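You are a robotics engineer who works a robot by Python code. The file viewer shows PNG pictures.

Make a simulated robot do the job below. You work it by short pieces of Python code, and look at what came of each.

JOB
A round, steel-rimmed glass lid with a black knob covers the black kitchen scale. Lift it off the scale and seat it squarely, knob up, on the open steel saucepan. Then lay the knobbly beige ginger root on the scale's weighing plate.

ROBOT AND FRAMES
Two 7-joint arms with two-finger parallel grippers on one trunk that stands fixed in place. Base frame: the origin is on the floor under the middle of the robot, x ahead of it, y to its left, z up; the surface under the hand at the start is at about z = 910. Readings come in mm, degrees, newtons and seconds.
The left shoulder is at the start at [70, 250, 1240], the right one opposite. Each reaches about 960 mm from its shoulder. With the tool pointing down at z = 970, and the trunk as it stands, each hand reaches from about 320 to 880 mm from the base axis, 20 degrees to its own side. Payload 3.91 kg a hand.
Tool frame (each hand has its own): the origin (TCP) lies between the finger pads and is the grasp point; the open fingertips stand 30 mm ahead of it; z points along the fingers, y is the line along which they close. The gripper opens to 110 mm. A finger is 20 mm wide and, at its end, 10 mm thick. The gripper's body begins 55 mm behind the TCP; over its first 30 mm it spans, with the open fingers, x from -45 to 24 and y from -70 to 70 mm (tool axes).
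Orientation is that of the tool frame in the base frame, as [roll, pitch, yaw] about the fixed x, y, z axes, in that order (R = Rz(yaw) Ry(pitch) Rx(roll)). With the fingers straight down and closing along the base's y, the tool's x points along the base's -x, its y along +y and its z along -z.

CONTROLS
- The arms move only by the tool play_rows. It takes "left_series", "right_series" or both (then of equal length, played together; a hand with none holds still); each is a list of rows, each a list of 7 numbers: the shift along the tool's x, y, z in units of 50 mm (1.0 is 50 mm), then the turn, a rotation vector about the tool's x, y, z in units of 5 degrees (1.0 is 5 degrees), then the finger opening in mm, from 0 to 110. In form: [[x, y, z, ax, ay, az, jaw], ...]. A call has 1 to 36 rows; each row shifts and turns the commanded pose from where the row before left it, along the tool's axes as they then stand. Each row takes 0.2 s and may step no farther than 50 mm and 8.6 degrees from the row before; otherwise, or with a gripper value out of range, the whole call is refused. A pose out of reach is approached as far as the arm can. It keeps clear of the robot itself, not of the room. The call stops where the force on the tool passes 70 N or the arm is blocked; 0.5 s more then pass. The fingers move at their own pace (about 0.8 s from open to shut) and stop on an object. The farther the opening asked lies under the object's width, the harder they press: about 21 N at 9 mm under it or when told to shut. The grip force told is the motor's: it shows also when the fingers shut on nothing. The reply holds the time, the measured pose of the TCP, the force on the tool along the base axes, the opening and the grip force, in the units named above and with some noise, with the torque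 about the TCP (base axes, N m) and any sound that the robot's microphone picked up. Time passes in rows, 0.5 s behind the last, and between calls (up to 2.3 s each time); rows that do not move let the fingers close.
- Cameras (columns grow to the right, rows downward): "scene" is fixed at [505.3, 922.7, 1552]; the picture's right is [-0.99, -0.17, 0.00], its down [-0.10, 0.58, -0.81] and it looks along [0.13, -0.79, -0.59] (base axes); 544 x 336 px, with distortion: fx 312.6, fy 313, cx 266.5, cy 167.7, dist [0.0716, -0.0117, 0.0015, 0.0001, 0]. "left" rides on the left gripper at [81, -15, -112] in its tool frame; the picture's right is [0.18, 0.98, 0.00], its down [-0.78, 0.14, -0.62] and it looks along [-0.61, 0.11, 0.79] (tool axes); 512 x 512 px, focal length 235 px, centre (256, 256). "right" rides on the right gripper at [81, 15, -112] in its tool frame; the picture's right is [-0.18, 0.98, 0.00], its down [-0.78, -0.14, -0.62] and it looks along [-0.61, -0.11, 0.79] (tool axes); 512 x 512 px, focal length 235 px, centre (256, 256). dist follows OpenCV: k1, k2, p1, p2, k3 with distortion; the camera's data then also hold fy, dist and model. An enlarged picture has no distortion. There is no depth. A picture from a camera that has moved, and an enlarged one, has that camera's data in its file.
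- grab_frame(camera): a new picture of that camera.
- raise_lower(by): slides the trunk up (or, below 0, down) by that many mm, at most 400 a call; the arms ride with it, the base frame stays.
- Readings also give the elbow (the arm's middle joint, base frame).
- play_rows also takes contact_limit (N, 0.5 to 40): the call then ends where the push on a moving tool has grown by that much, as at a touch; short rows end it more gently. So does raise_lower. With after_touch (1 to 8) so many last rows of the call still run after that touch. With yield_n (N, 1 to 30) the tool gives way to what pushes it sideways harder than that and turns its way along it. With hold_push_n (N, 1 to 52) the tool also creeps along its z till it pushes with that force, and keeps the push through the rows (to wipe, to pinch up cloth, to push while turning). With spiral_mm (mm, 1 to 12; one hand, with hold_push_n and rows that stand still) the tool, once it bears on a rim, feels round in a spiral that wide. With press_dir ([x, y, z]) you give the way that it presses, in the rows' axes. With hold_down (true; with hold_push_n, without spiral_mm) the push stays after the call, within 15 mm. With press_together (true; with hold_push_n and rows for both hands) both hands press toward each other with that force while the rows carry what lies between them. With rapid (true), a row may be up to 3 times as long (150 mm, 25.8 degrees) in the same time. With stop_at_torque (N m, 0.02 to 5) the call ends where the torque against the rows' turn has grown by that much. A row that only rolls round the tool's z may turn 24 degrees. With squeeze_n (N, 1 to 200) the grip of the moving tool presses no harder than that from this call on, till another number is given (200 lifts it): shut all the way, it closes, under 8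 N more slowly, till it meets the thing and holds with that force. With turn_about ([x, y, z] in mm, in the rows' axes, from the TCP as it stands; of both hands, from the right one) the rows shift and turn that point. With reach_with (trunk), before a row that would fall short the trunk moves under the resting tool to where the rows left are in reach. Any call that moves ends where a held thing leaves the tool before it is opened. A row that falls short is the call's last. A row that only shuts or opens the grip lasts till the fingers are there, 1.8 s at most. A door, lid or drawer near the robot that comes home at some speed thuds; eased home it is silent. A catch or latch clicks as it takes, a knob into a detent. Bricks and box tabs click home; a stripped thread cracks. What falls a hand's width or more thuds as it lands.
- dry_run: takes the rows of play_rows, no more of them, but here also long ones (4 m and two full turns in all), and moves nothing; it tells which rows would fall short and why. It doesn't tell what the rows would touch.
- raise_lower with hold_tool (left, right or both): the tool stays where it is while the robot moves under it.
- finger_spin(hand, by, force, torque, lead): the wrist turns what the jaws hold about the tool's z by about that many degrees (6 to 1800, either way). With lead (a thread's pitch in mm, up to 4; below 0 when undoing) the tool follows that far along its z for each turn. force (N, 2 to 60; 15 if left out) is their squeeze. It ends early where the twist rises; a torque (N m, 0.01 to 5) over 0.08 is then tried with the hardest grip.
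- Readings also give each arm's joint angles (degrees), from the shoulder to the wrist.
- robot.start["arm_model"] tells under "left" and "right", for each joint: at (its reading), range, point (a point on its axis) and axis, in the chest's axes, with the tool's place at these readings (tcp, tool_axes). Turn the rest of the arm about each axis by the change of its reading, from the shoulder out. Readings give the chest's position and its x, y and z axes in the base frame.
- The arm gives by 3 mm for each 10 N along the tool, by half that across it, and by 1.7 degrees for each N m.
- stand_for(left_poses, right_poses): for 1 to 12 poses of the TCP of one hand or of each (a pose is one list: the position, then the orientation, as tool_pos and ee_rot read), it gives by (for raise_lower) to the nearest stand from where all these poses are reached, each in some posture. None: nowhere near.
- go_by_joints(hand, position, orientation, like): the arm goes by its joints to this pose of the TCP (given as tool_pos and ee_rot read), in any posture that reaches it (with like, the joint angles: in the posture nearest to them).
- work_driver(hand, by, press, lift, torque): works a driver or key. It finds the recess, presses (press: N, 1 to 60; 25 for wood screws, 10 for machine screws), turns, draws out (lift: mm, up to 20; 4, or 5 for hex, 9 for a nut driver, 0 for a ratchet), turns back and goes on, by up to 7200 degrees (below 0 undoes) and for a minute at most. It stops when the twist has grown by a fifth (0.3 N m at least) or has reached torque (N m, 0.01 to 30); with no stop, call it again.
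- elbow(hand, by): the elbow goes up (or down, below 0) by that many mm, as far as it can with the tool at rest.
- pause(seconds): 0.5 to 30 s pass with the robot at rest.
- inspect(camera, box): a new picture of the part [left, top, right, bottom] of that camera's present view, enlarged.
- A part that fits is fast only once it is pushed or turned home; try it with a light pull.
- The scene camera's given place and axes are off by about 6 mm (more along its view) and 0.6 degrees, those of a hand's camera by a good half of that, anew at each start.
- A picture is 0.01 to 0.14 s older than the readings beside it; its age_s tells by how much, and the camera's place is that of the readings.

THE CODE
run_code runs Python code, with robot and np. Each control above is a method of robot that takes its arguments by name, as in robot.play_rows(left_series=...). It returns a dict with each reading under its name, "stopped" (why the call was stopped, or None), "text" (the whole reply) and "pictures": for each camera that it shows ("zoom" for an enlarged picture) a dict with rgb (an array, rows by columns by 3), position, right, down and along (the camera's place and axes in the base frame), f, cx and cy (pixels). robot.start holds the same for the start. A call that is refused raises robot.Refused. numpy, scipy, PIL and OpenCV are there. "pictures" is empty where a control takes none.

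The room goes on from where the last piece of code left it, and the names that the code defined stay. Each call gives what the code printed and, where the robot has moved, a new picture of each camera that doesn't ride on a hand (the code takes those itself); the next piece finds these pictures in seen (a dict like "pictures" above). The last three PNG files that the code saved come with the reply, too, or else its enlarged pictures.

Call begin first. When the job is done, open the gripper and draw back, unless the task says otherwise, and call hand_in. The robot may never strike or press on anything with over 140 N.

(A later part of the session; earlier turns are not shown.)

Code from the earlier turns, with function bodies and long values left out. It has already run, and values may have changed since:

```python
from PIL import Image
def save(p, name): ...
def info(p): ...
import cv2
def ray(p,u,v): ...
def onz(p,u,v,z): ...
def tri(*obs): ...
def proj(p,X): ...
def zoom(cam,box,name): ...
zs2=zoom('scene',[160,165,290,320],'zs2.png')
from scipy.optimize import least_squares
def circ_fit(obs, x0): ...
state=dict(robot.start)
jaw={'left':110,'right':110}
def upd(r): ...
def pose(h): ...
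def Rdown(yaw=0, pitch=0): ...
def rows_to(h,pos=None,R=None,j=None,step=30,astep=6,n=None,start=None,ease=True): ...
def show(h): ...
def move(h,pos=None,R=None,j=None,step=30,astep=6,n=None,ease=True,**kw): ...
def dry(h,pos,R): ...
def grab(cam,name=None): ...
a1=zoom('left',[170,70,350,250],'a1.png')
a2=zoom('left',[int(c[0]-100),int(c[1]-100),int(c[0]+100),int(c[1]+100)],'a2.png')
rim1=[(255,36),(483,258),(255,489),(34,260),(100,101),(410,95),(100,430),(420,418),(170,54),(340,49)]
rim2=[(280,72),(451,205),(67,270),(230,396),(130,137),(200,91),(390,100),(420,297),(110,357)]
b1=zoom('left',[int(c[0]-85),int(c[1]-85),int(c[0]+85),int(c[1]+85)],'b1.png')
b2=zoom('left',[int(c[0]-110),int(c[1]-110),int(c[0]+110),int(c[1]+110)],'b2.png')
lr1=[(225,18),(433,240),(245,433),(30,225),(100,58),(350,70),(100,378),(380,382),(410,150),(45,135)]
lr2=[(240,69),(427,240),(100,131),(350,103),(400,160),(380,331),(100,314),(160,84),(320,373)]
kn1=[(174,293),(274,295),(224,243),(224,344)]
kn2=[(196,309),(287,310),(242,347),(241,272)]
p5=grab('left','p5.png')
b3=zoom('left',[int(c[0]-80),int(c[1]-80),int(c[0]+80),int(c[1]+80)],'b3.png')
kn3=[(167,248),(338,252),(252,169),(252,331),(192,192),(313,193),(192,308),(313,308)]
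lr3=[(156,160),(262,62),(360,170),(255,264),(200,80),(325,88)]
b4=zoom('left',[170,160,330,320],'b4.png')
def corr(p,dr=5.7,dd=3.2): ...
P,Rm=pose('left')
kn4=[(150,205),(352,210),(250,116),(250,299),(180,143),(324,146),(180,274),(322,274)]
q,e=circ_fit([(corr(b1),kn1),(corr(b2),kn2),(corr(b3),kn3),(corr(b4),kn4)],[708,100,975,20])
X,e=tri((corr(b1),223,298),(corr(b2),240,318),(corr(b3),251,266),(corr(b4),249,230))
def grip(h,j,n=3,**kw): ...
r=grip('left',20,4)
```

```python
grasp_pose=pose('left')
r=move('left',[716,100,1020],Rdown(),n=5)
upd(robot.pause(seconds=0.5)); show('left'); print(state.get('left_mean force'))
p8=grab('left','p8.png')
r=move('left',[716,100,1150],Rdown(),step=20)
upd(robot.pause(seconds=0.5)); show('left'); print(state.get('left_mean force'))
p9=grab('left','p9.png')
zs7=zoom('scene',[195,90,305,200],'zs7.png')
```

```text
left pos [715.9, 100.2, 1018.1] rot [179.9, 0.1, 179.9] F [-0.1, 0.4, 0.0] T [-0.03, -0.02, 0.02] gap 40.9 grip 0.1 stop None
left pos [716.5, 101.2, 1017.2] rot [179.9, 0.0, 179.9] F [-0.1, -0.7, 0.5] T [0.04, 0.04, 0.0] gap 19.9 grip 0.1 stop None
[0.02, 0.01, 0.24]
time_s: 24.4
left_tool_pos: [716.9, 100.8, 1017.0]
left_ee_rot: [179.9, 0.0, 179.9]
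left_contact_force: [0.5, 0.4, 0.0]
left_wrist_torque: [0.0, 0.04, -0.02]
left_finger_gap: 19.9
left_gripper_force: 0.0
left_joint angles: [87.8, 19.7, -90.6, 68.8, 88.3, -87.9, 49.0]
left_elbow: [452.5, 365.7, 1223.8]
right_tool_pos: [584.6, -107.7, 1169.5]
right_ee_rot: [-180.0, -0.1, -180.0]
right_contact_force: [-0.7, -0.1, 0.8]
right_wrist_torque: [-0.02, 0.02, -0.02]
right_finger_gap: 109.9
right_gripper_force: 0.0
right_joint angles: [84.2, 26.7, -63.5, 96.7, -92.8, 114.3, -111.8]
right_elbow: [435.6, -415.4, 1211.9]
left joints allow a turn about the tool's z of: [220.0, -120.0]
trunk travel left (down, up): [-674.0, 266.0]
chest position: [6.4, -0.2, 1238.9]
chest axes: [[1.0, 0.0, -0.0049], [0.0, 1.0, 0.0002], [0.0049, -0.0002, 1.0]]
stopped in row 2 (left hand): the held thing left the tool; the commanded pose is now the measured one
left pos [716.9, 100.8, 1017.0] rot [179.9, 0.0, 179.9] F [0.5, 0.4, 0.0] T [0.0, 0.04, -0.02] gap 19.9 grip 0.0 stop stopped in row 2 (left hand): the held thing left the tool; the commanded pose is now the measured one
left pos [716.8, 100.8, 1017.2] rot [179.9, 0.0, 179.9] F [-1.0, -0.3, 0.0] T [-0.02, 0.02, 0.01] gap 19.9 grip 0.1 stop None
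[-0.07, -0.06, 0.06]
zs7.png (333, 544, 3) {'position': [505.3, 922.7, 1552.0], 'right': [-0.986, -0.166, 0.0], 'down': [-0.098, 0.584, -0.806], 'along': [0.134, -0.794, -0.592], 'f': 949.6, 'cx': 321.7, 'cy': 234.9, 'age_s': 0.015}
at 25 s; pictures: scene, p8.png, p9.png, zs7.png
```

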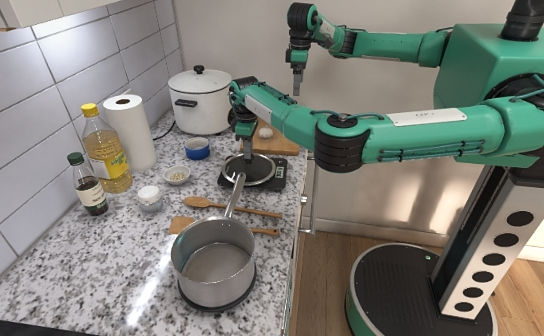

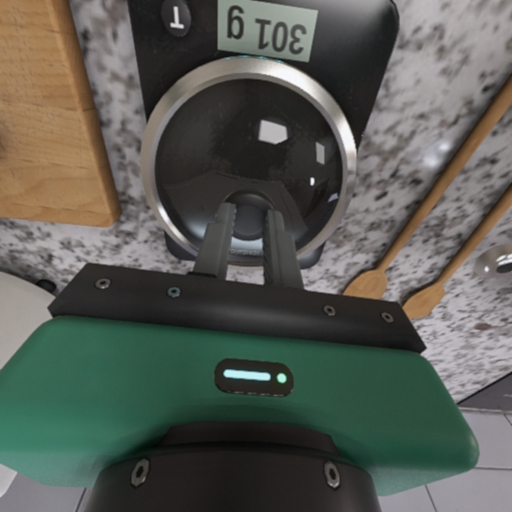

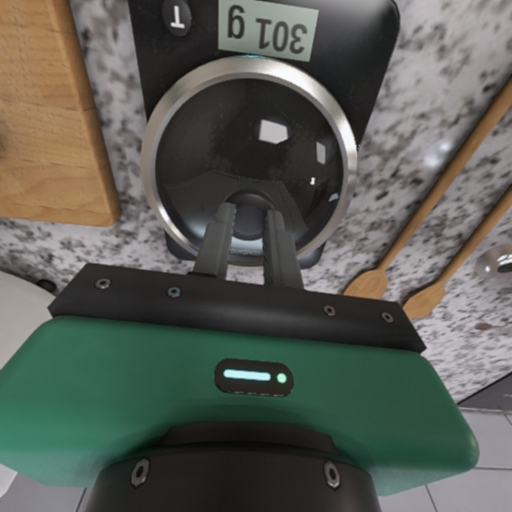

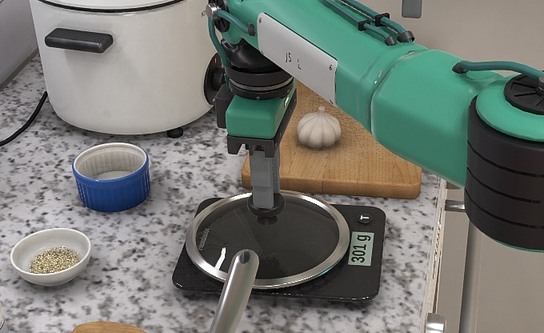

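```python
r=move('left',[716.5,101,1000],Rdown(),n=12,ease=False,contact_limit=1.5)
upd(robot.pause(seconds=0.5)); show('left'); print(state.get('left_mean force'))
p10=grab('left','p10.png')
q0=grab('right')
c=proj(q0,[716,100,985])[0]; print(c)
zq=zoom('right',[int(c[0]-45),int(c[1]-45),int(c[0]+45),int(c[1]+45)],'zq.png')
zs8=zoom('scene',[215,135,291,196],'zs8.png')
```

```text
time_s: 25.9
left_tool_pos: [714.9, 100.7, 1015.4]
left_ee_rot: [179.9, 0.0, 179.9]
left_contact_force: [0.5, -0.9, 0.2]
left_wrist_torque: [0.01, -0.02, 0.02]
left_finger_gap: 20.0
left_gripper_force: 0.5
left_joint angles: [87.7, 19.9, -90.6, 69.0, 88.2, -87.9, 49.0]
left_elbow: [454.0, 366.1, 1221.6]
right_tool_pos: [584.5, -107.8, 1169.5]
right_ee_rot: [-180.0, -0.1, -180.0]
right_contact_force: [1.1, -0.5, -0.4]
right_wrist_torque: [-0.03, -0.04, 0.02]
right_finger_gap: 109.9
right_gripper_force: 0.0
right_joint angles: [84.2, 26.7, -63.5, 96.7, -92.8, 114.3, -111.8]
right_elbow: [435.6, -415.4, 1211.9]
left joints allow a turn about the tool's z of: [220.0, -120.0]
trunk travel left (down, up): [-674.0, 266.0]
chest position: [6.2, -0.2, 1238.8]
chest axes: [[1.0, 0.0, -0.0048], [0.0, 1.0, 0.0002], [0.0048, -0.0002, 1.0]]
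stopped in row 3 (left hand): the force on the tool changed by as much as was asked; the commanded pose now lies on the row's line, as far along as the tool got
left pos [714.9, 100.7, 1015.4] rot [179.9, 0.0, 179.9] F [0.5, -0.9, 0.2] T [0.01, -0.02, 0.02] gap 20.0 grip 0.5 stop stopped in row 3 (left hand): the force on the tool changed by as much as was asked; the commanded pose now lies on the row's line, as far along as the tool got
left pos [714.9, 100.8, 1015.4] rot [179.9, 0.0, 179.9] F [-0.5, 0.9, 0.3] T [-0.04, 0.03, -0.02] gap 20.0 grip 0.2 stop None
[-0.41, -0.31, -0.01]
[413.27296066 226.33022401]
zq.png (512, 512, 3) {'position': [502.6, -93.4, 1281.1], 'right': [0.178, 0.984, -0.0], 'down': [0.777, -0.14, 0.614], 'along': [0.604, -0.11, -0.789], 'f': 1337.3, 'cx': -637.2, 'cy': 426.7, 'age_s': 0.038}
zs8.png (333, 544, 3) {'position': [505.3, 922.7, 1552.0], 'right': [-0.986, -0.166, 0.0], 'down': [-0.098, 0.584, -0.806], 'along': [0.134, -0.794, -0.592], 'f': 1707.6, 'cx': 345.3, 'cy': 178.5, 'age_s': 0.04}
at 26 s; pictures: scene, p10.png, zq.png, zs8.png
```

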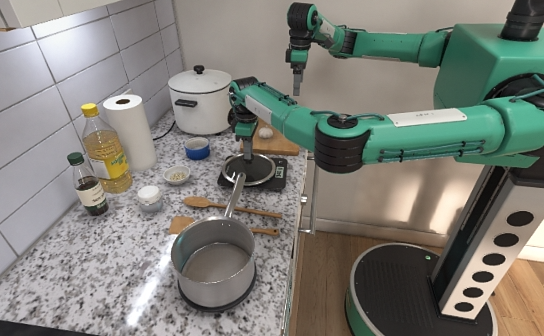

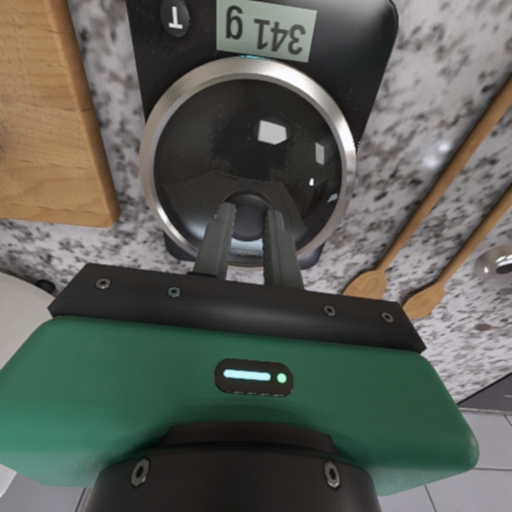

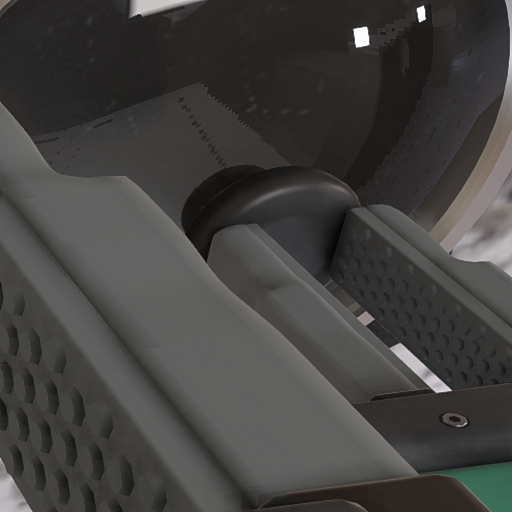

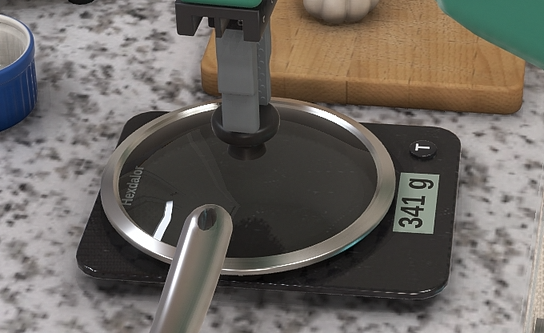

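```python
r=move('left',[716,100,1024],Rdown(),n=3)
r=grip('left',58,3)
r=move('left',[716.5,100,994],Rdown(),step=10,contact_limit=3)
upd(robot.pause(seconds=0.5)); show('left')
p11=grab('left','p11.png')
r=grip('left',0,5)
upd(robot.pause(seconds=0.5)); show('left'); print(state.get('left_mean force'))
for k in range(3):
    r=upd(robot.play_rows(left_series=[[0,0,-0.03,0,0,0,0]]*2+[[0,0,0,0,0,0,0]]*3)); show('left'); print(state.get('left_mean force'))
p12=grab('left','p12.png')
zs9=zoom('scene',[215,135,291,196],'zs9.png')
```

```text
left pos [718.1, 98.8, 1024.6] rot [179.9, 0.0, 179.9] F [0.6, 0.3, 0.2] T [-0.01, 0.01, 0.01] gap 19.8 grip 0.0 stop None
left pos [718.0, 98.6, 1024.6] rot [179.9, 0.0, 179.9] F [0.1, 0.9, -0.2] T [0.02, 0.03, 0.02] gap 58.2 grip 0.0 stop None
left pos [714.9, 100.9, 993.9] rot [179.8, -0.1, 179.7] F [-0.2, -0.5, 0.7] T [0.03, 0.03, 0.01] gap 58.2 grip 0.0 stop None
left pos [714.9, 100.9, 994.1] rot [179.9, 0.0, 179.8] F [0.5, -0.1, 0.5] T [-0.03, -0.01, -0.02] gap 58.2 grip 0.0 stop None
left pos [714.6, 100.9, 994.2] rot [179.9, -0.1, 179.8] F [-0.1, -0.6, 0.5] T [0.18, 0.05, 0.0] gap 40.4 grip 21.1 stop None
left pos [714.6, 100.9, 994.2] rot [179.9, -0.1, 179.8] F [0.2, -0.5, -0.5] T [0.17, 0.0, -0.01] gap 40.4 grip 21.1 stop None
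[0.32, -0.51, 0.17]
left pos [715.4, 100.8, 995.9] rot [-179.9, -0.1, 179.9] F [-0.1, -0.4, -2.9] T [0.0, 0.01, 0.02] gap 40.4 grip 21.0 stop None
[-0.03, 0.12, -2.9]
left pos [715.0, 101.2, 998.0] rot [-179.9, -0.1, 179.9] F [-0.7, 0.4, -3.5] T [-0.04, 0.0, 0.02] gap 40.4 grip 21.0 stop None
[-0.14, 0.09, -3.12]
left pos [716.1, 101.1, 1001.7] rot [-179.9, -0.1, 179.9] F [-0.6, -0.5, -2.5] T [0.02, 0.03, -0.02] gap 40.4 grip 20.6 stop None
[0.21, -0.04, -2.82]
zs9.png (333, 544, 3) {'position': [505.3, 922.7, 1552.0], 'right': [-0.986, -0.166, 0.0], 'down': [-0.098, 0.584, -0.806], 'along': [0.134, -0.794, -0.592], 'f': 1707.6, 'cx': 345.3, 'cy': 178.5, 'age_s': 0.022}
at 36 s; pictures: scene, p11.png, p12.png, zs9.png
```

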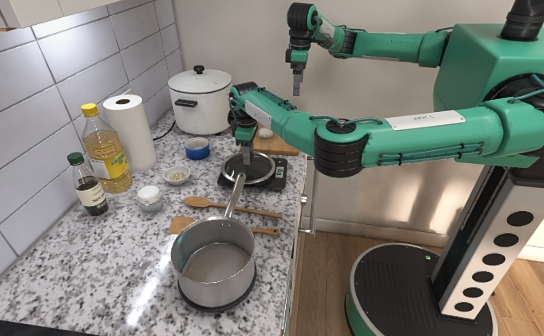

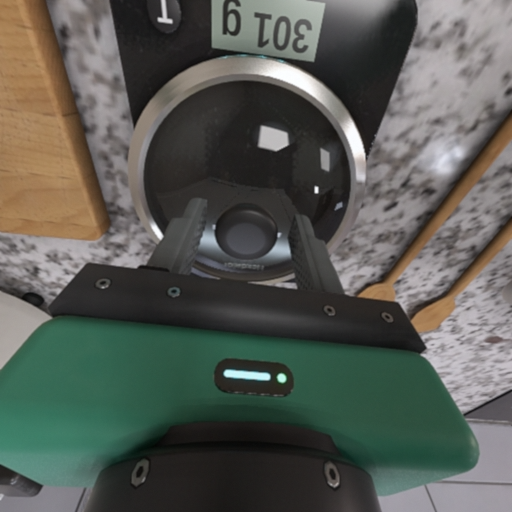

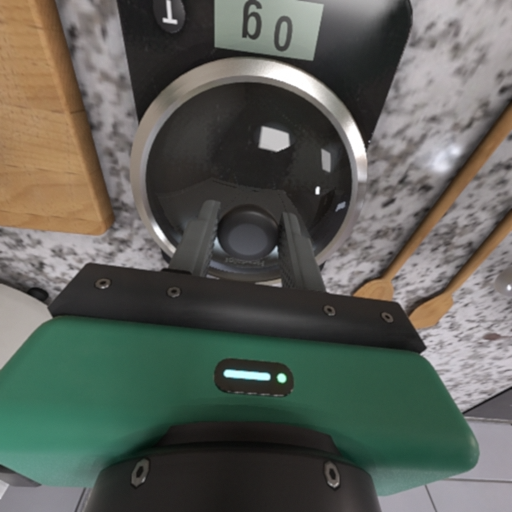

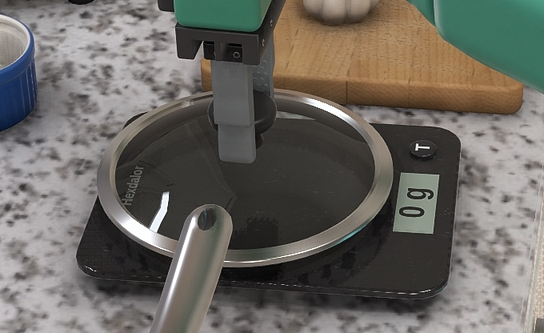

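```python
h0=zoom('left',[120,45,380,305],'h0.png')
upd(robot.pause(seconds=5)); show('left'); print(state.get('left_mean force'))
r=move('left',[716,101,1015],Rdown(),n=6)
upd(robot.pause(seconds=1)); show('left'); print(state.get('left_mean force'))
h1=zoom('left',[120,45,380,305],'h1.png')
```

```text
h0.png (512, 512, 3) {'position': [635.2, 86.4, 1115.0], 'right': [-0.177, 0.984, -0.003], 'down': [0.777, 0.142, 0.614], 'along': [0.604, 0.106, -0.79], 'f': 462.9, 'cx': 267.8, 'cy': 415.5, 'age_s': 0.019}
left pos [716.1, 101.3, 1001.7] rot [-179.9, -0.1, 179.9] F [0.4, -0.4, -3.4] T [-0.04, 0.0, 0.06] gap 40.4 grip 20.7 stop None
[0.0, 0.07, -2.95]
left pos [715.0, 101.8, 1016.9] rot [-179.8, 0.0, -179.7] F [0.1, 0.4, -2.4] T [-0.05, 0.03, 0.0] gap 40.4 grip 21.1 stop None
left pos [715.7, 101.4, 1016.0] rot [-179.9, 0.0, -179.8] F [-1.0, 0.2, -2.8] T [0.01, -0.02, -0.01] gap 40.4 grip 20.9 stop None
[-0.4, 0.1, -2.99]
h1.png (512, 512, 3) {'position': [633.0, 86.9, 1128.3], 'right': [-0.182, 0.983, -0.001], 'down': [0.775, 0.144, 0.615], 'along': [0.605, 0.111, -0.788], 'f': 462.9, 'cx': 267.8, 'cy': 415.5, 'age_s': 0.039}
at 43 s; pictures: scene, h0.png, h1.png
```

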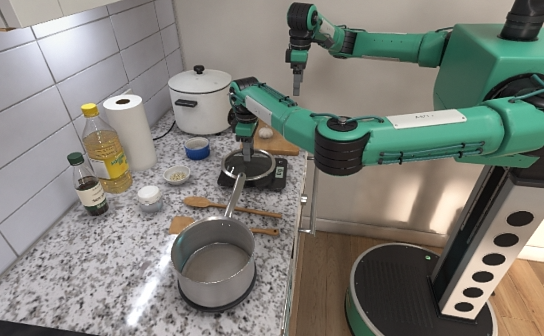

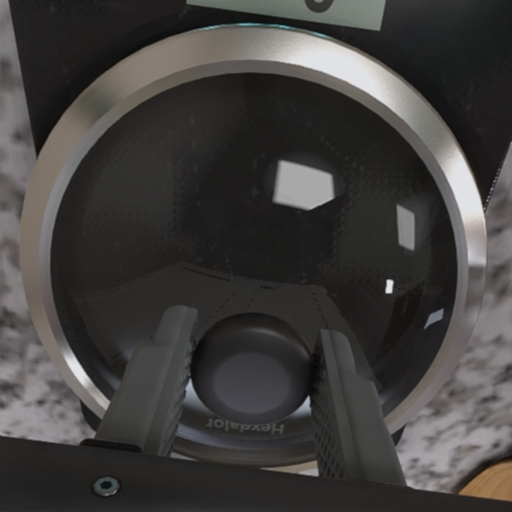

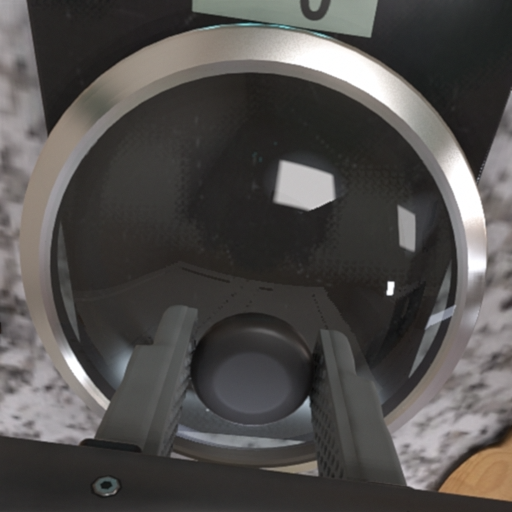

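```python
dry('left',[699,500,1130],Rdown())
r=move('left',[712,101,1130],Rdown(),step=15)
upd(robot.pause(seconds=0.5)); show('left'); print(state.get('left_mean force'))
h2=zoom('left',[120,45,380,305],'h2.png')
zs10=zoom('scene',[185,100,305,220],'zs10.png')
p13=grab('left','p13.png')
```

```text
every row is in reach
left pos [712.2, 99.9, 1130.6] rot [-179.8, 0.0, -179.8] F [0.6, 0.7, -2.3] T [0.0, 0.0, 0.07] gap 40.4 grip 21.0 stop None
left pos [712.1, 99.8, 1130.3] rot [-179.9, 0.0, -179.8] F [0.5, -0.4, -2.5] T [-0.01, 0.02, -0.02] gap 40.4 grip 21.1 stop None
[0.21, 0.19, -2.98]
h2.png (512, 512, 3) {'position': [630.2, 85.7, 1242.3], 'right': [-0.183, 0.983, -0.001], 'down': [0.774, 0.145, 0.616], 'along': [0.606, 0.112, -0.788], 'f': 462.9, 'cx': 267.8, 'cy': 415.5, 'age_s': 0.048}
zs10.png (333, 544, 3) {'position': [505.3, 922.7, 1552.0], 'right': [-0.986, -0.166, 0.0], 'down': [-0.098, 0.584, -0.806], 'along': [0.134, -0.794, -0.592], 'f': 870.8, 'cx': 331.3, 'cy': 187.7, 'age_s': 0.018}
at 47 s; pictures: scene, h2.png, zs10.png, p13.png
```

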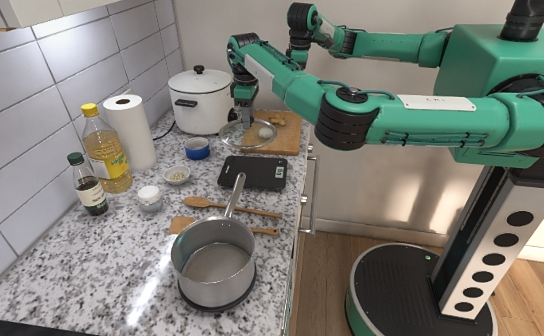

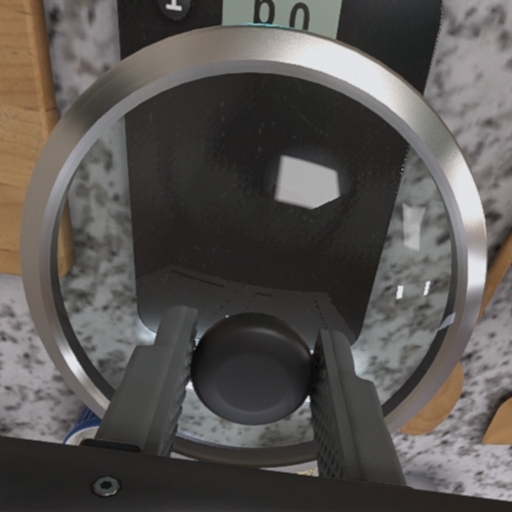

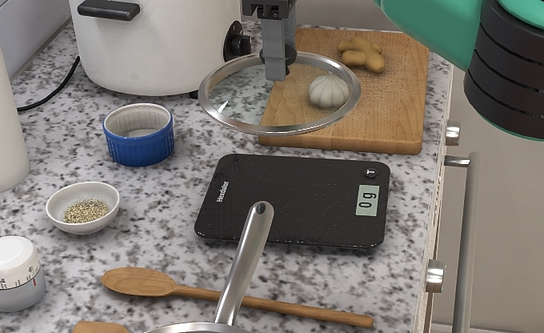

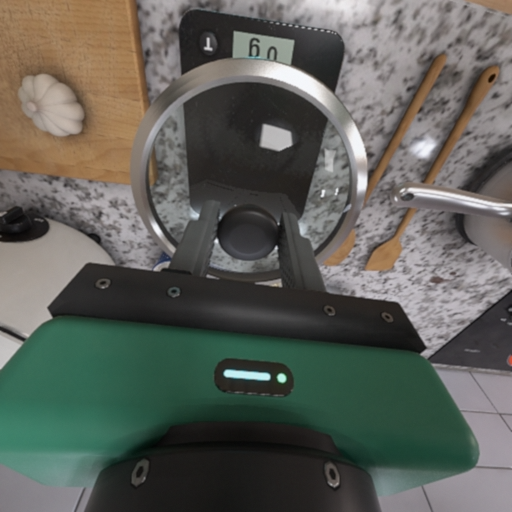

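```python
r=move('left',[698,500,1125],Rdown(),step=25)
upd(robot.pause(seconds=0.7)); show('left'); print(state.get('left_mean force'))
h3=zoom('left',[120,45,380,305],'h3.png')
zs11=zoom('scene',[150,150,280,320],'zs11.png')
```

```text
left pos [698.3, 500.4, 1126.7] rot [179.8, 0.2, 179.7] F [-1.2, 0.1, -3.3] T [0.01, 0.02, -0.01] gap 40.4 grip 20.7 stop None
left pos [698.3, 500.5, 1126.7] rot [179.8, 0.2, 179.7] F [-0.1, 0.2, -2.8] T [-0.01, -0.02, 0.01] gap 40.4 grip 21.3 stop None
[-0.48, -0.03, -2.9]
h3.png (512, 512, 3) {'position': [616.3, 484.6, 1239.0], 'right': [-0.173, 0.985, 0.002], 'down': [0.773, 0.134, 0.62], 'along': [0.61, 0.109, -0.785], 'f': 462.9, 'cx': 267.8, 'cy': 415.5, 'age_s': 0.021}
zs11.png (333, 544, 3) {'position': [505.3, 922.7, 1552.0], 'right': [-0.986, -0.166, 0.0], 'down': [-0.098, 0.584, -0.806], 'along': [0.134, -0.794, -0.592], 'f': 622.4, 'cx': 373.4, 'cy': 35.1, 'age_s': 0.025}
at 53 s; pictures: scene, h3.png, zs11.png
```

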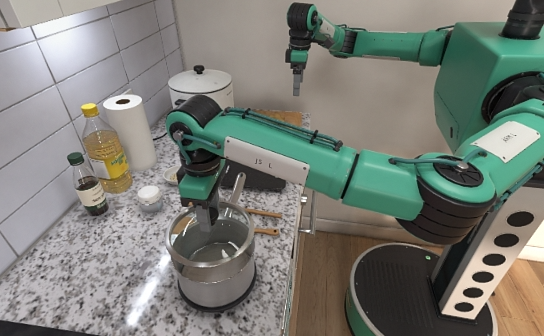

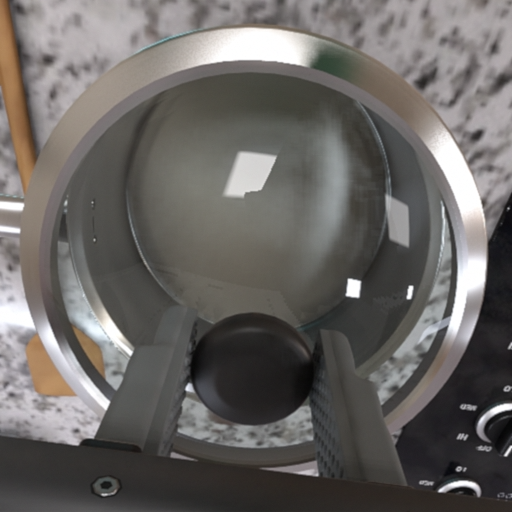

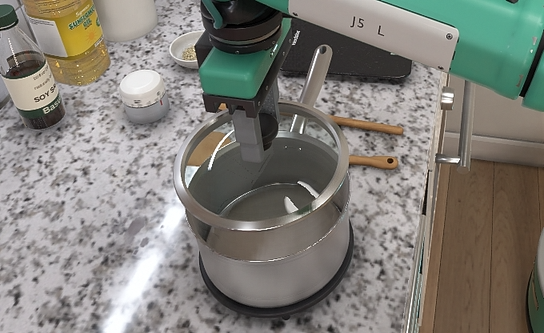

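```python
def overlay(p,circs,name,scale=2):
    im=cv2.resize(p['rgb'],None,fx=scale,fy=scale,interpolation=cv2.INTER_CUBIC).copy()
    t=np.linspace(0,2*np.pi,90)
    for (x,y,z,r),col in circs:
        uv=proj(p,np.stack([x+r*np.cos(t),y+r*np.sin(t),z+0*t],1))
        for u,v in uv: cv2.circle(im,(int(round((u+.5)*scale-.5)),int(round((v+.5)*scale-.5))),1,col,-1)
    Image.fromarray(im).save(name)
def circ_fit_r(obs,x0,r):
    def res(q):
        return [np.hypot(*(onz(p,u,v,q[2])[:2]-q[:2]))-r for p,pts in obs for u,v in pts]
    s=least_squares(res,x0); return s.x,np.round(s.fun,1)
lh=[(250,25),(21,245),(488,262),(100,78),(400,76),(50,355),(450,375),(95,415),(270,467),(460,160),(40,158)]
q,e=circ_fit_r([(h3,lh)],[700,495,1070],89.2); print('lid',q,e)
ls=[(174,178),(349,160),(262,231),(200,122),(320,113),(200,216),(320,209)]
q2,e=circ_fit_r([(zs11,ls)],[700,495,1070],89.2); print('lid scene',q2,e)
ps=[(155,188),(250,113),(336,178),(240,252),(190,130),(310,126),(180,238),(310,228)]
q3,e=circ_fit_r([(zs2,ps)],[700,495,1020],88); print('pan scene',q3,e)
overlay(h3,[((*q,89.2),(255,0,0)),((698.4,494.2,1019,88),(0,255,0))],'o1.png')
overlay(zs11,[((*q2,89.2),(255,0,0)),((*q3,88),(0,255,0))],'o2.png')
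```

```text
lid [ 699.37143795  494.06645483 1067.78451285] [-0.3 -0.3  1.1 -0.3  0.2  0.3  1.5  2.4 -3.2 -1.2 -0.5]
lid scene [ 691.88094741  506.11048766 1070.03709558] [-1.1  0.5  0.8  3.  -2.7 -2.4  1.7]
pan scene [ 690.97047057  503.6245688  1018.53338039] [-0.1 -2.6  0.2 -1.9  2.7 -0.1 -0.4  2. ]
at 53 s; pictures: o1.png, o2.png
```

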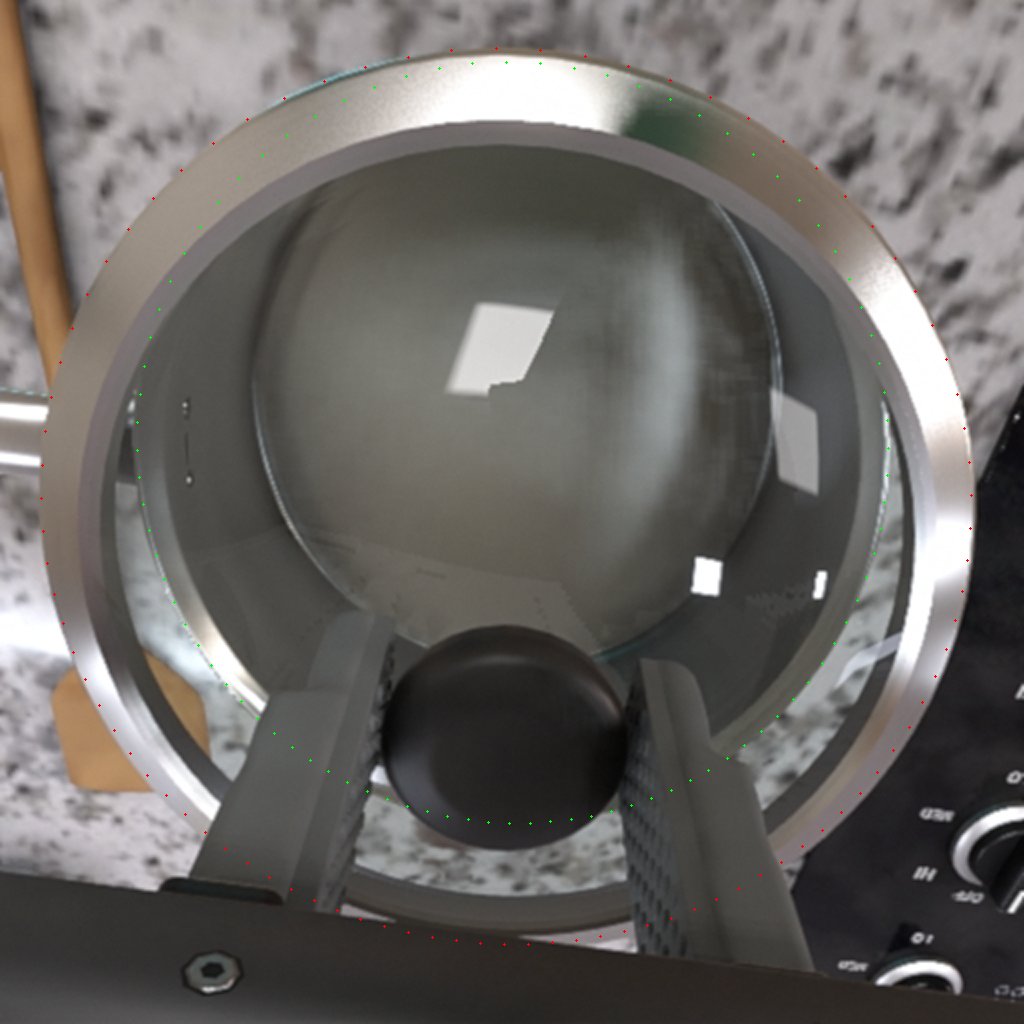

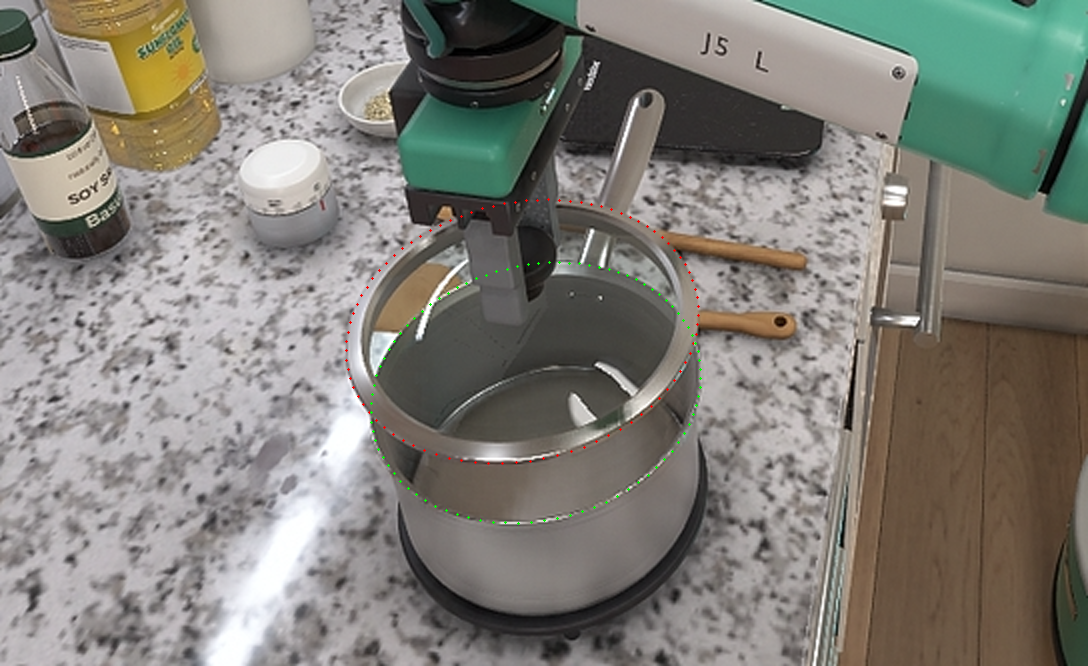

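```python
r=move('left',[697.5,500,1095],Rdown(),step=10)
upd(robot.pause(seconds=0.5)); show('left'); print(state.get('left_mean force'))
h4=zoom('left',[120,45,380,305],'h4.png')
zs12=zoom('scene',[150,170,280,320],'zs12.png')
P,_=pose('left')
if np.linalg.norm(P[:2]-[697.5,500])>1.2:
    move('left',[697.5,500,1093],Rdown(),n=2); upd(robot.pause(seconds=0.5)); show('left')
```

```text
left pos [696.8, 499.4, 1094.7] rot [179.8, 0.0, -179.9] F [0.4, 0.3, -2.9] T [-0.01, 0.02, -0.01] gap 40.4 grip 20.2 stop None
left pos [696.9, 499.3, 1094.9] rot [179.8, 0.0, -179.9] F [0.1, 0.0, -3.5] T [-0.03, 0.05, 0.0] gap 40.4 grip 20.4 stop None
[-0.14, 0.1, -3.02]
h4.png (512, 512, 3) {'position': [615.5, 484.4, 1206.8], 'right': [-0.182, 0.983, 0.002], 'down': [0.776, 0.142, 0.615], 'along': [0.604, 0.114, -0.789], 'f': 462.9, 'cx': 267.8, 'cy': 415.5, 'age_s': 0.04}
zs12.png (333, 544, 3) {'position': [505.3, 922.7, 1552.0], 'right': [-0.986, -0.166, 0.0], 'down': [-0.098, 0.584, -0.806], 'along': [0.134, -0.794, -0.592], 'f': 706.6, 'cx': 387.1, 'cy': -5.1, 'age_s': 0.044}
at 55 s; pictures: scene, h4.png, zs12.png
```

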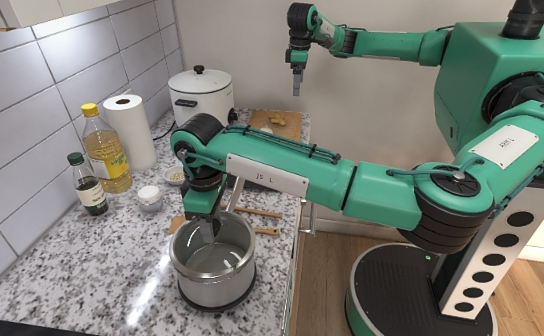

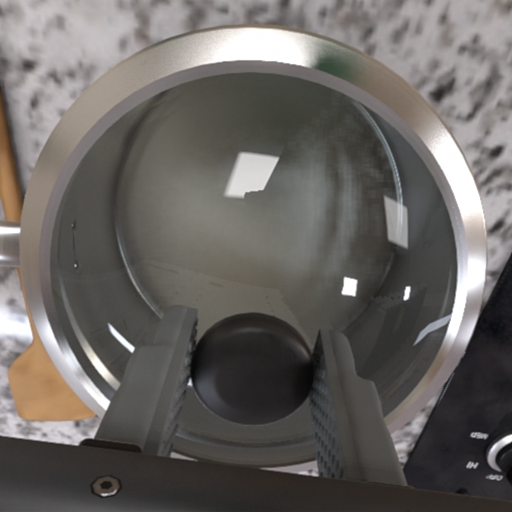

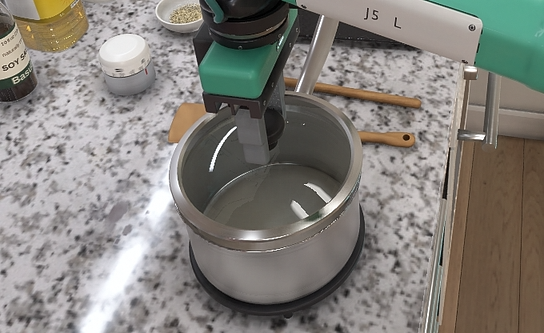

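```python
r=upd(robot.play_rows(left_series=[[0,0,0.03,0,0,0,0]]*18,contact_limit=4)); show('left')
upd(robot.pause(seconds=0.7)); show('left'); print(state.get('left_mean force'))
h5=zoom('left',[120,45,380,305],'h5.png')
zs13=zoom('scene',[160,200,270,315],'zs13.png')
```

```text
left pos [697.0, 499.5, 1080.1] rot [179.8, 0.0, -179.9] F [0.5, 0.6, -0.8] T [0.04, -0.02, -0.01] gap 40.4 grip 20.8 stop stopped in row 12 (left hand): the force on the tool changed by as much as was asked; the commanded pose now lies on the row's line, as far along as the tool got
left pos [697.0, 499.5, 1080.1] rot [179.8, 0.0, -179.9] F [-0.2, -0.3, -1.4] T [0.06, 0.0, 0.01] gap 40.4 grip 20.8 stop None
[0.26, 0.0, -1.09]
h5.png (512, 512, 3) {'position': [616.7, 484.4, 1192.5], 'right': [-0.182, 0.983, 0.002], 'down': [0.776, 0.142, 0.615], 'along': [0.604, 0.114, -0.788], 'f': 462.9, 'cx': 267.8, 'cy': 415.5, 'age_s': 0.031}
zs13.png (333, 544, 3) {'position': [505.3, 922.7, 1552.0], 'right': [-0.986, -0.166, 0.0], 'down': [-0.098, 0.584, -0.806], 'along': [0.134, -0.794, -0.592], 'f': 922.2, 'cx': 422.5, 'cy': -94.2, 'age_s': 0.034}
at 59 s; pictures: scene, h5.png, zs13.png
```

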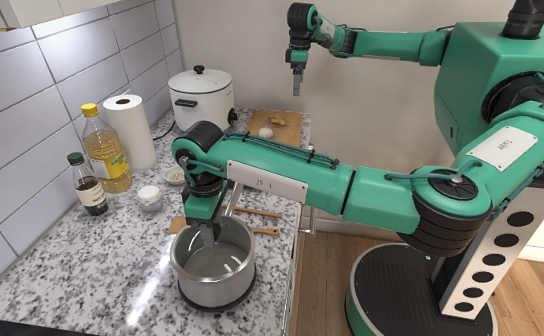

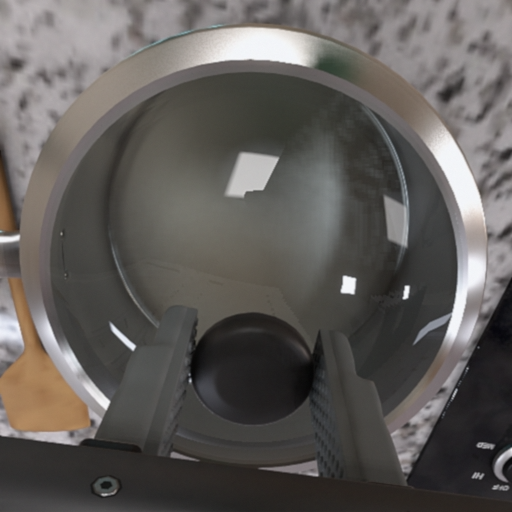

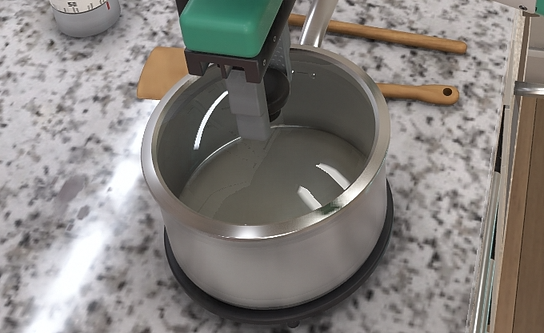

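```python
for k in range(2):
    r=upd(robot.play_rows(left_series=[[0,0,0.018,0,0,0,0]]+[[0,0,0,0,0,0,0]]*4)); show('left'); print(state.get('left_mean force'))
    if state['left_mean force'][2]>1.5: break
h6=zoom('left',[120,45,380,305],'h6.png')
zs14=zoom('scene',[160,200,270,315],'zs14.png')
```

```text
left pos [697.0, 499.5, 1080.1] rot [179.8, 0.0, -179.9] F [0.8, 0.2, -2.0] T [0.08, 0.0, 0.0] gap 40.4 grip 20.9 stop None
[0.27, -0.13, -1.19]
left pos [697.2, 499.6, 1080.1] rot [179.8, 0.0, -179.9] F [-0.1, 0.1, 3.3] T [0.04, 0.0, -0.02] gap 40.4 grip 21.2 stop None
[-0.67, -0.04, 2.88]
h6.png (512, 512, 3) {'position': [616.9, 484.5, 1192.5], 'right': [-0.183, 0.983, 0.002], 'down': [0.775, 0.143, 0.615], 'along': [0.605, 0.114, -0.788], 'f': 462.9, 'cx': 267.8, 'cy': 415.5, 'age_s': 0.041}
zs14.png (333, 544, 3) {'position': [505.3, 922.7, 1552.0], 'right': [-0.986, -0.166, 0.0], 'down': [-0.098, 0.584, -0.806], 'along': [0.134, -0.794, -0.592], 'f': 922.2, 'cx': 422.5, 'cy': -94.2, 'age_s': 0.045}
at 61 s; pictures: scene, h6.png, zs14.png
```

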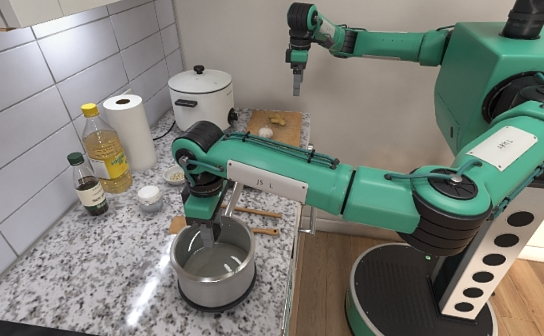

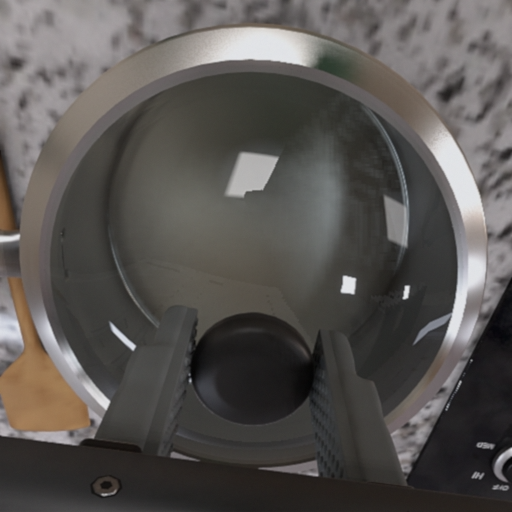

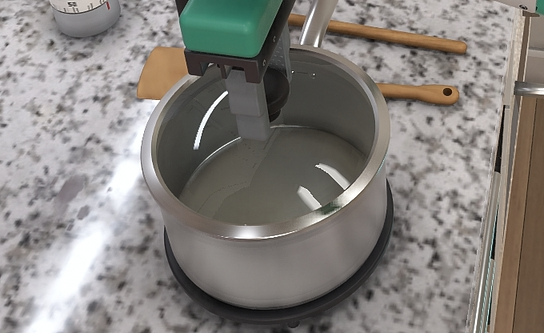

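```python
r=upd(robot.play_rows(left_series=[[0,0,-0.012,0,0,0,0],[0,0,0,0,0,0,0]])); show('left')
r=grip('left',70,4)
r=move('left',[697,499.5,1170],Rdown(),step=20)
upd(robot.pause(seconds=0.5)); show('left')
h7=zoom('left',[165,65,345,245],'h7.png')
zs15=zoom('scene',[160,200,270,315],'zs15.png')
```

```text
left pos [697.4, 499.7, 1080.1] rot [179.8, 0.0, -179.9] F [-1.8, -0.5, 2.3] T [0.08, -0.05, 0.0] gap 40.4 grip 21.0 stop None
left pos [699.2, 500.4, 1080.5] rot [179.8, 0.0, -179.9] F [0.0, 0.9, 0.6] T [0.0, -0.02, 0.0] gap 70.5 grip 0.1 stop None
left pos [695.9, 498.9, 1168.9] rot [179.8, 0.0, -180.0] F [1.2, -0.9, -0.1] T [0.03, -0.05, -0.01] gap 70.5 grip 0.0 stop None
left pos [695.8, 499.0, 1168.8] rot [179.8, 0.0, -180.0] F [-0.5, 0.2, 0.0] T [0.05, 0.02, 0.01] gap 70.5 grip 0.1 stop None
h7.png (512, 512, 3) {'position': [613.9, 482.5, 1282.0], 'right': [-0.182, 0.983, -0.0], 'down': [0.776, 0.144, 0.615], 'along': [0.604, 0.111, -0.789], 'f': 668.7, 'cx': 258.8, 'cy': 543.3, 'age_s': 0.041}
zs15.png (333, 544, 3) {'position': [505.3, 922.7, 1552.0], 'right': [-0.986, -0.166, 0.0], 'down': [-0.098, 0.584, -0.806], 'along': [0.134, -0.794, -0.592], 'f': 922.2, 'cx': 422.5, 'cy': -94.2, 'age_s': 0.045}
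at 66 s; pictures: scene, h7.png, zs15.png
```

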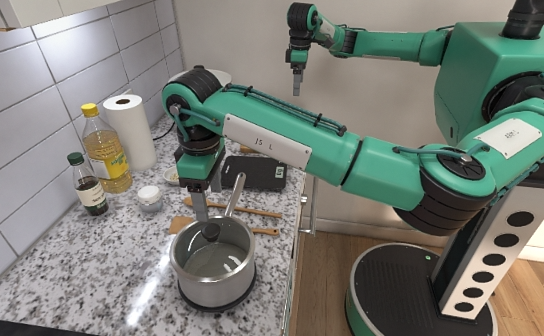

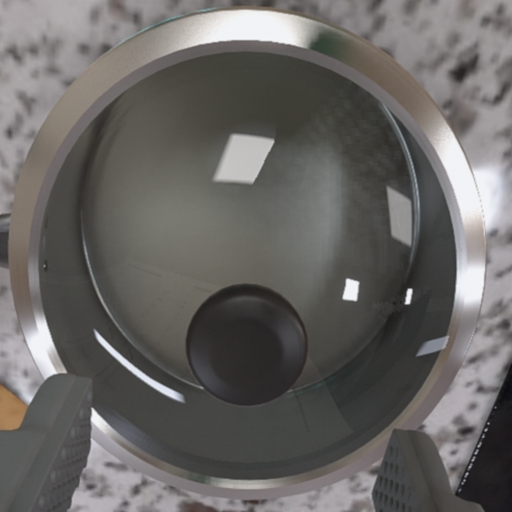

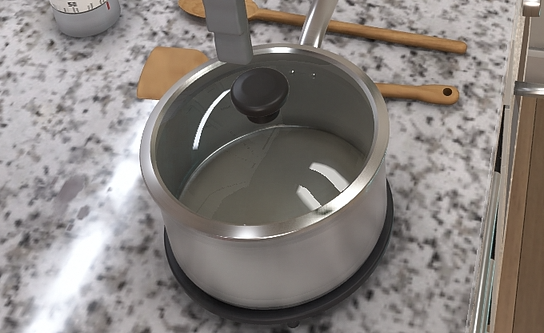

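```python
l7=[(250,7),(8,255),(487,262),(250,498),(90,70),(415,75),(100,440),(440,400)]
print(circ_fit_r([(h7,l7)],[700,495,1020],89.2))
overlay(h7,[((698.4,494.2,1021,89.2),(0,255,0))],'o3.png')
r=move('left',[560,440,1190],Rdown(),j=110,step=30)
upd(robot.pause(seconds=0.5))
pp=grab('left'); c=proj(pp,[698,494,1000])[0]; print(c)
h8=zoom('left',[int(c[0]-80),int(c[1]-80),int(c[0]+80),int(c[1]+80)],'h8.png')
dry('right',[650,-234,1080],Rdown())
r=move('right',[650,-220,1080],Rdown(),step=25)
upd(robot.pause(seconds=0.5)); show('right'); print(state['right_elbow'],state['right_joint angles'])
g0=grab('right','g0.png')
```

```text
(array([ 698.44169593,  494.33581146, 1023.39051329]), array([-0.3,  1. , -0. ,  0.3, -0.6,  0.3, -0.8, -0.1]))
left pos [560.8, 440.3, 1191.3] rot [-179.7, 0.2, -179.8] F [-0.7, -0.5, 0.1] T [0.01, -0.02, 0.0] gap 110.2 grip 0.1 stop None
[274.31863181 252.05488094]
h8.png (512, 512, 3) {'position': [478.4, 426.2, 1303.2], 'right': [-0.18, 0.984, -0.008], 'down': [0.775, 0.146, 0.615], 'along': [0.606, 0.105, -0.789], 'f': 752.2, 'cx': 198.4, 'cy': 268.8, 'age_s': 0.02}
every row is in reach
right pos [647.7, -220.3, 1082.5] rot [-179.9, -0.1, -180.0] F [0.9, 0.0, -0.8] T [0.0, -0.01, -0.01] gap 109.9 grip 0.1 stop None
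right pos [647.8, -220.2, 1082.3] rot [-179.9, -0.1, -180.0] F [-0.1, 0.1, -0.7] T [0.04, 0.03, 0.01] gap 109.9 grip 0.0 stop None
[392.3, -488.2, 1228.9] [86.0, 39.5, -80.5, 89.7, -93.3, 96.9, -130.2]
at 71 s; pictures: scene, o3.png, h8.png, g0.png
```

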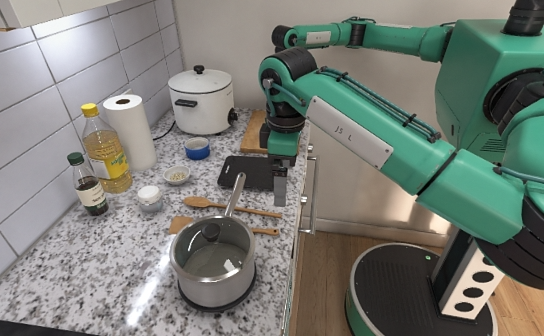

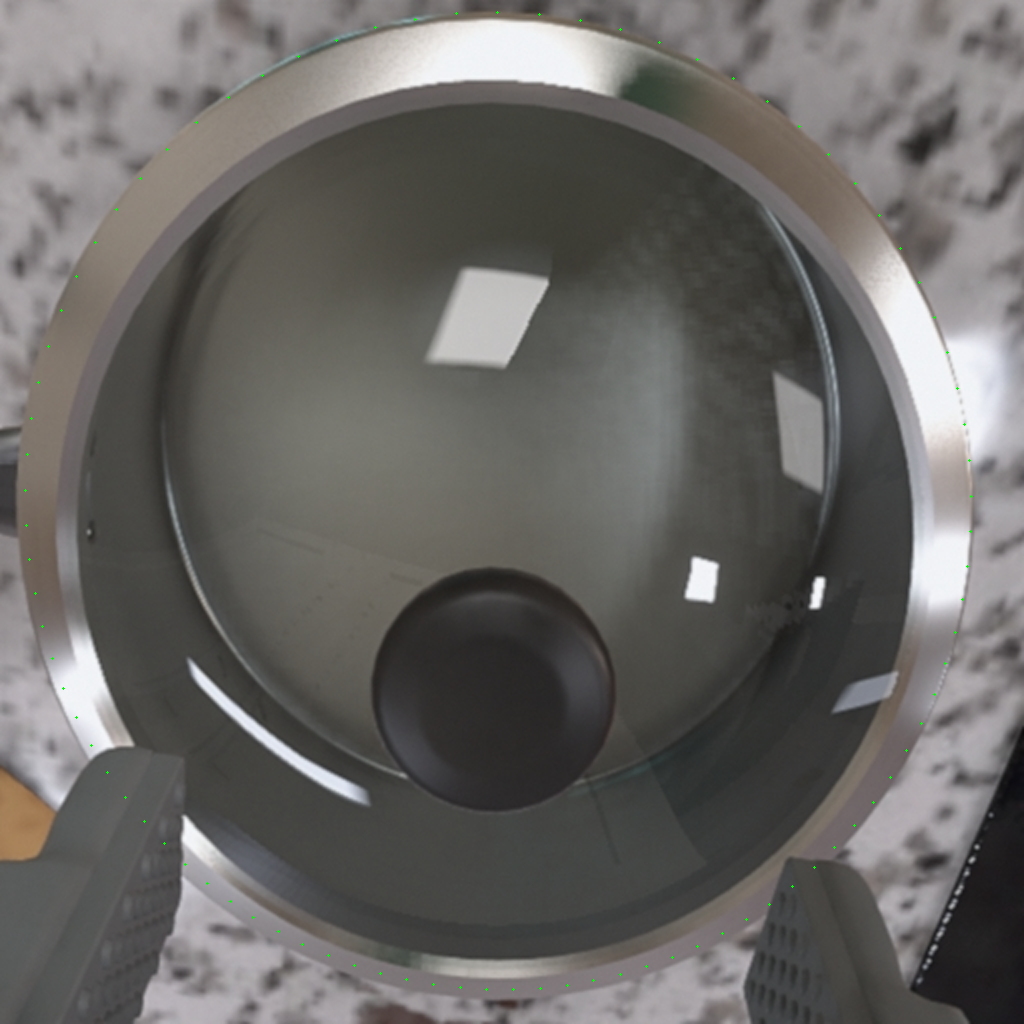

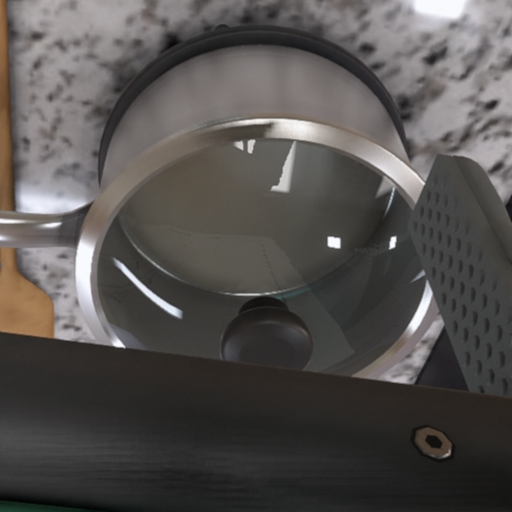

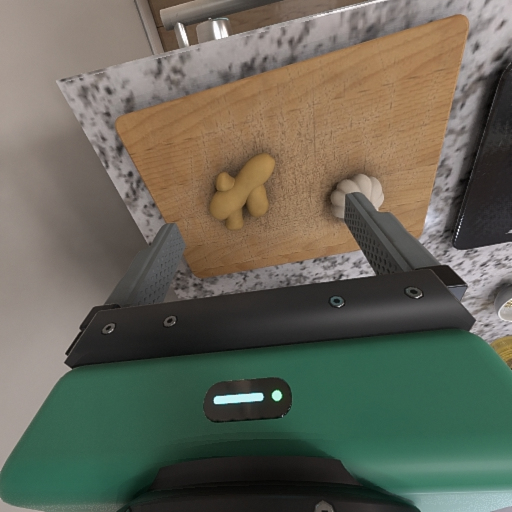

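```python
w1=zoom('right',[100,0,200,100],'w1.png')
w2=zoom('scene',[300,190,420,270],'w2.png')
g1=zoom('right',[190,135,300,245],'g1.png')
```

```text
w1.png (512, 512, 3) {'position': [566.1, -205.6, 1192.9], 'right': [0.178, 0.984, -0.002], 'down': [0.776, -0.14, 0.614], 'along': [0.604, -0.111, -0.789], 'f': 1203.6, 'cx': 798.7, 'cy': 1310.7, 'age_s': 0.038}
w2.png (333, 544, 3) {'position': [505.3, 922.7, 1552.0], 'right': [-0.986, -0.166, 0.0], 'down': [-0.098, 0.584, -0.806], 'along': [0.134, -0.794, -0.592], 'f': 1310.2, 'cx': -113.9, 'cy': -91.5, 'age_s': 0.04}
g1.png (512, 512, 3) {'position': [566.1, -205.6, 1192.9], 'right': [0.178, 0.984, -0.002], 'down': [0.776, -0.14, 0.614], 'along': [0.604, -0.111, -0.789], 'f': 1094.2, 'cx': 307.2, 'cy': 563.2, 'age_s': 0.038}
at 71 s; pictures: w1.png, w2.png, g1.png
```

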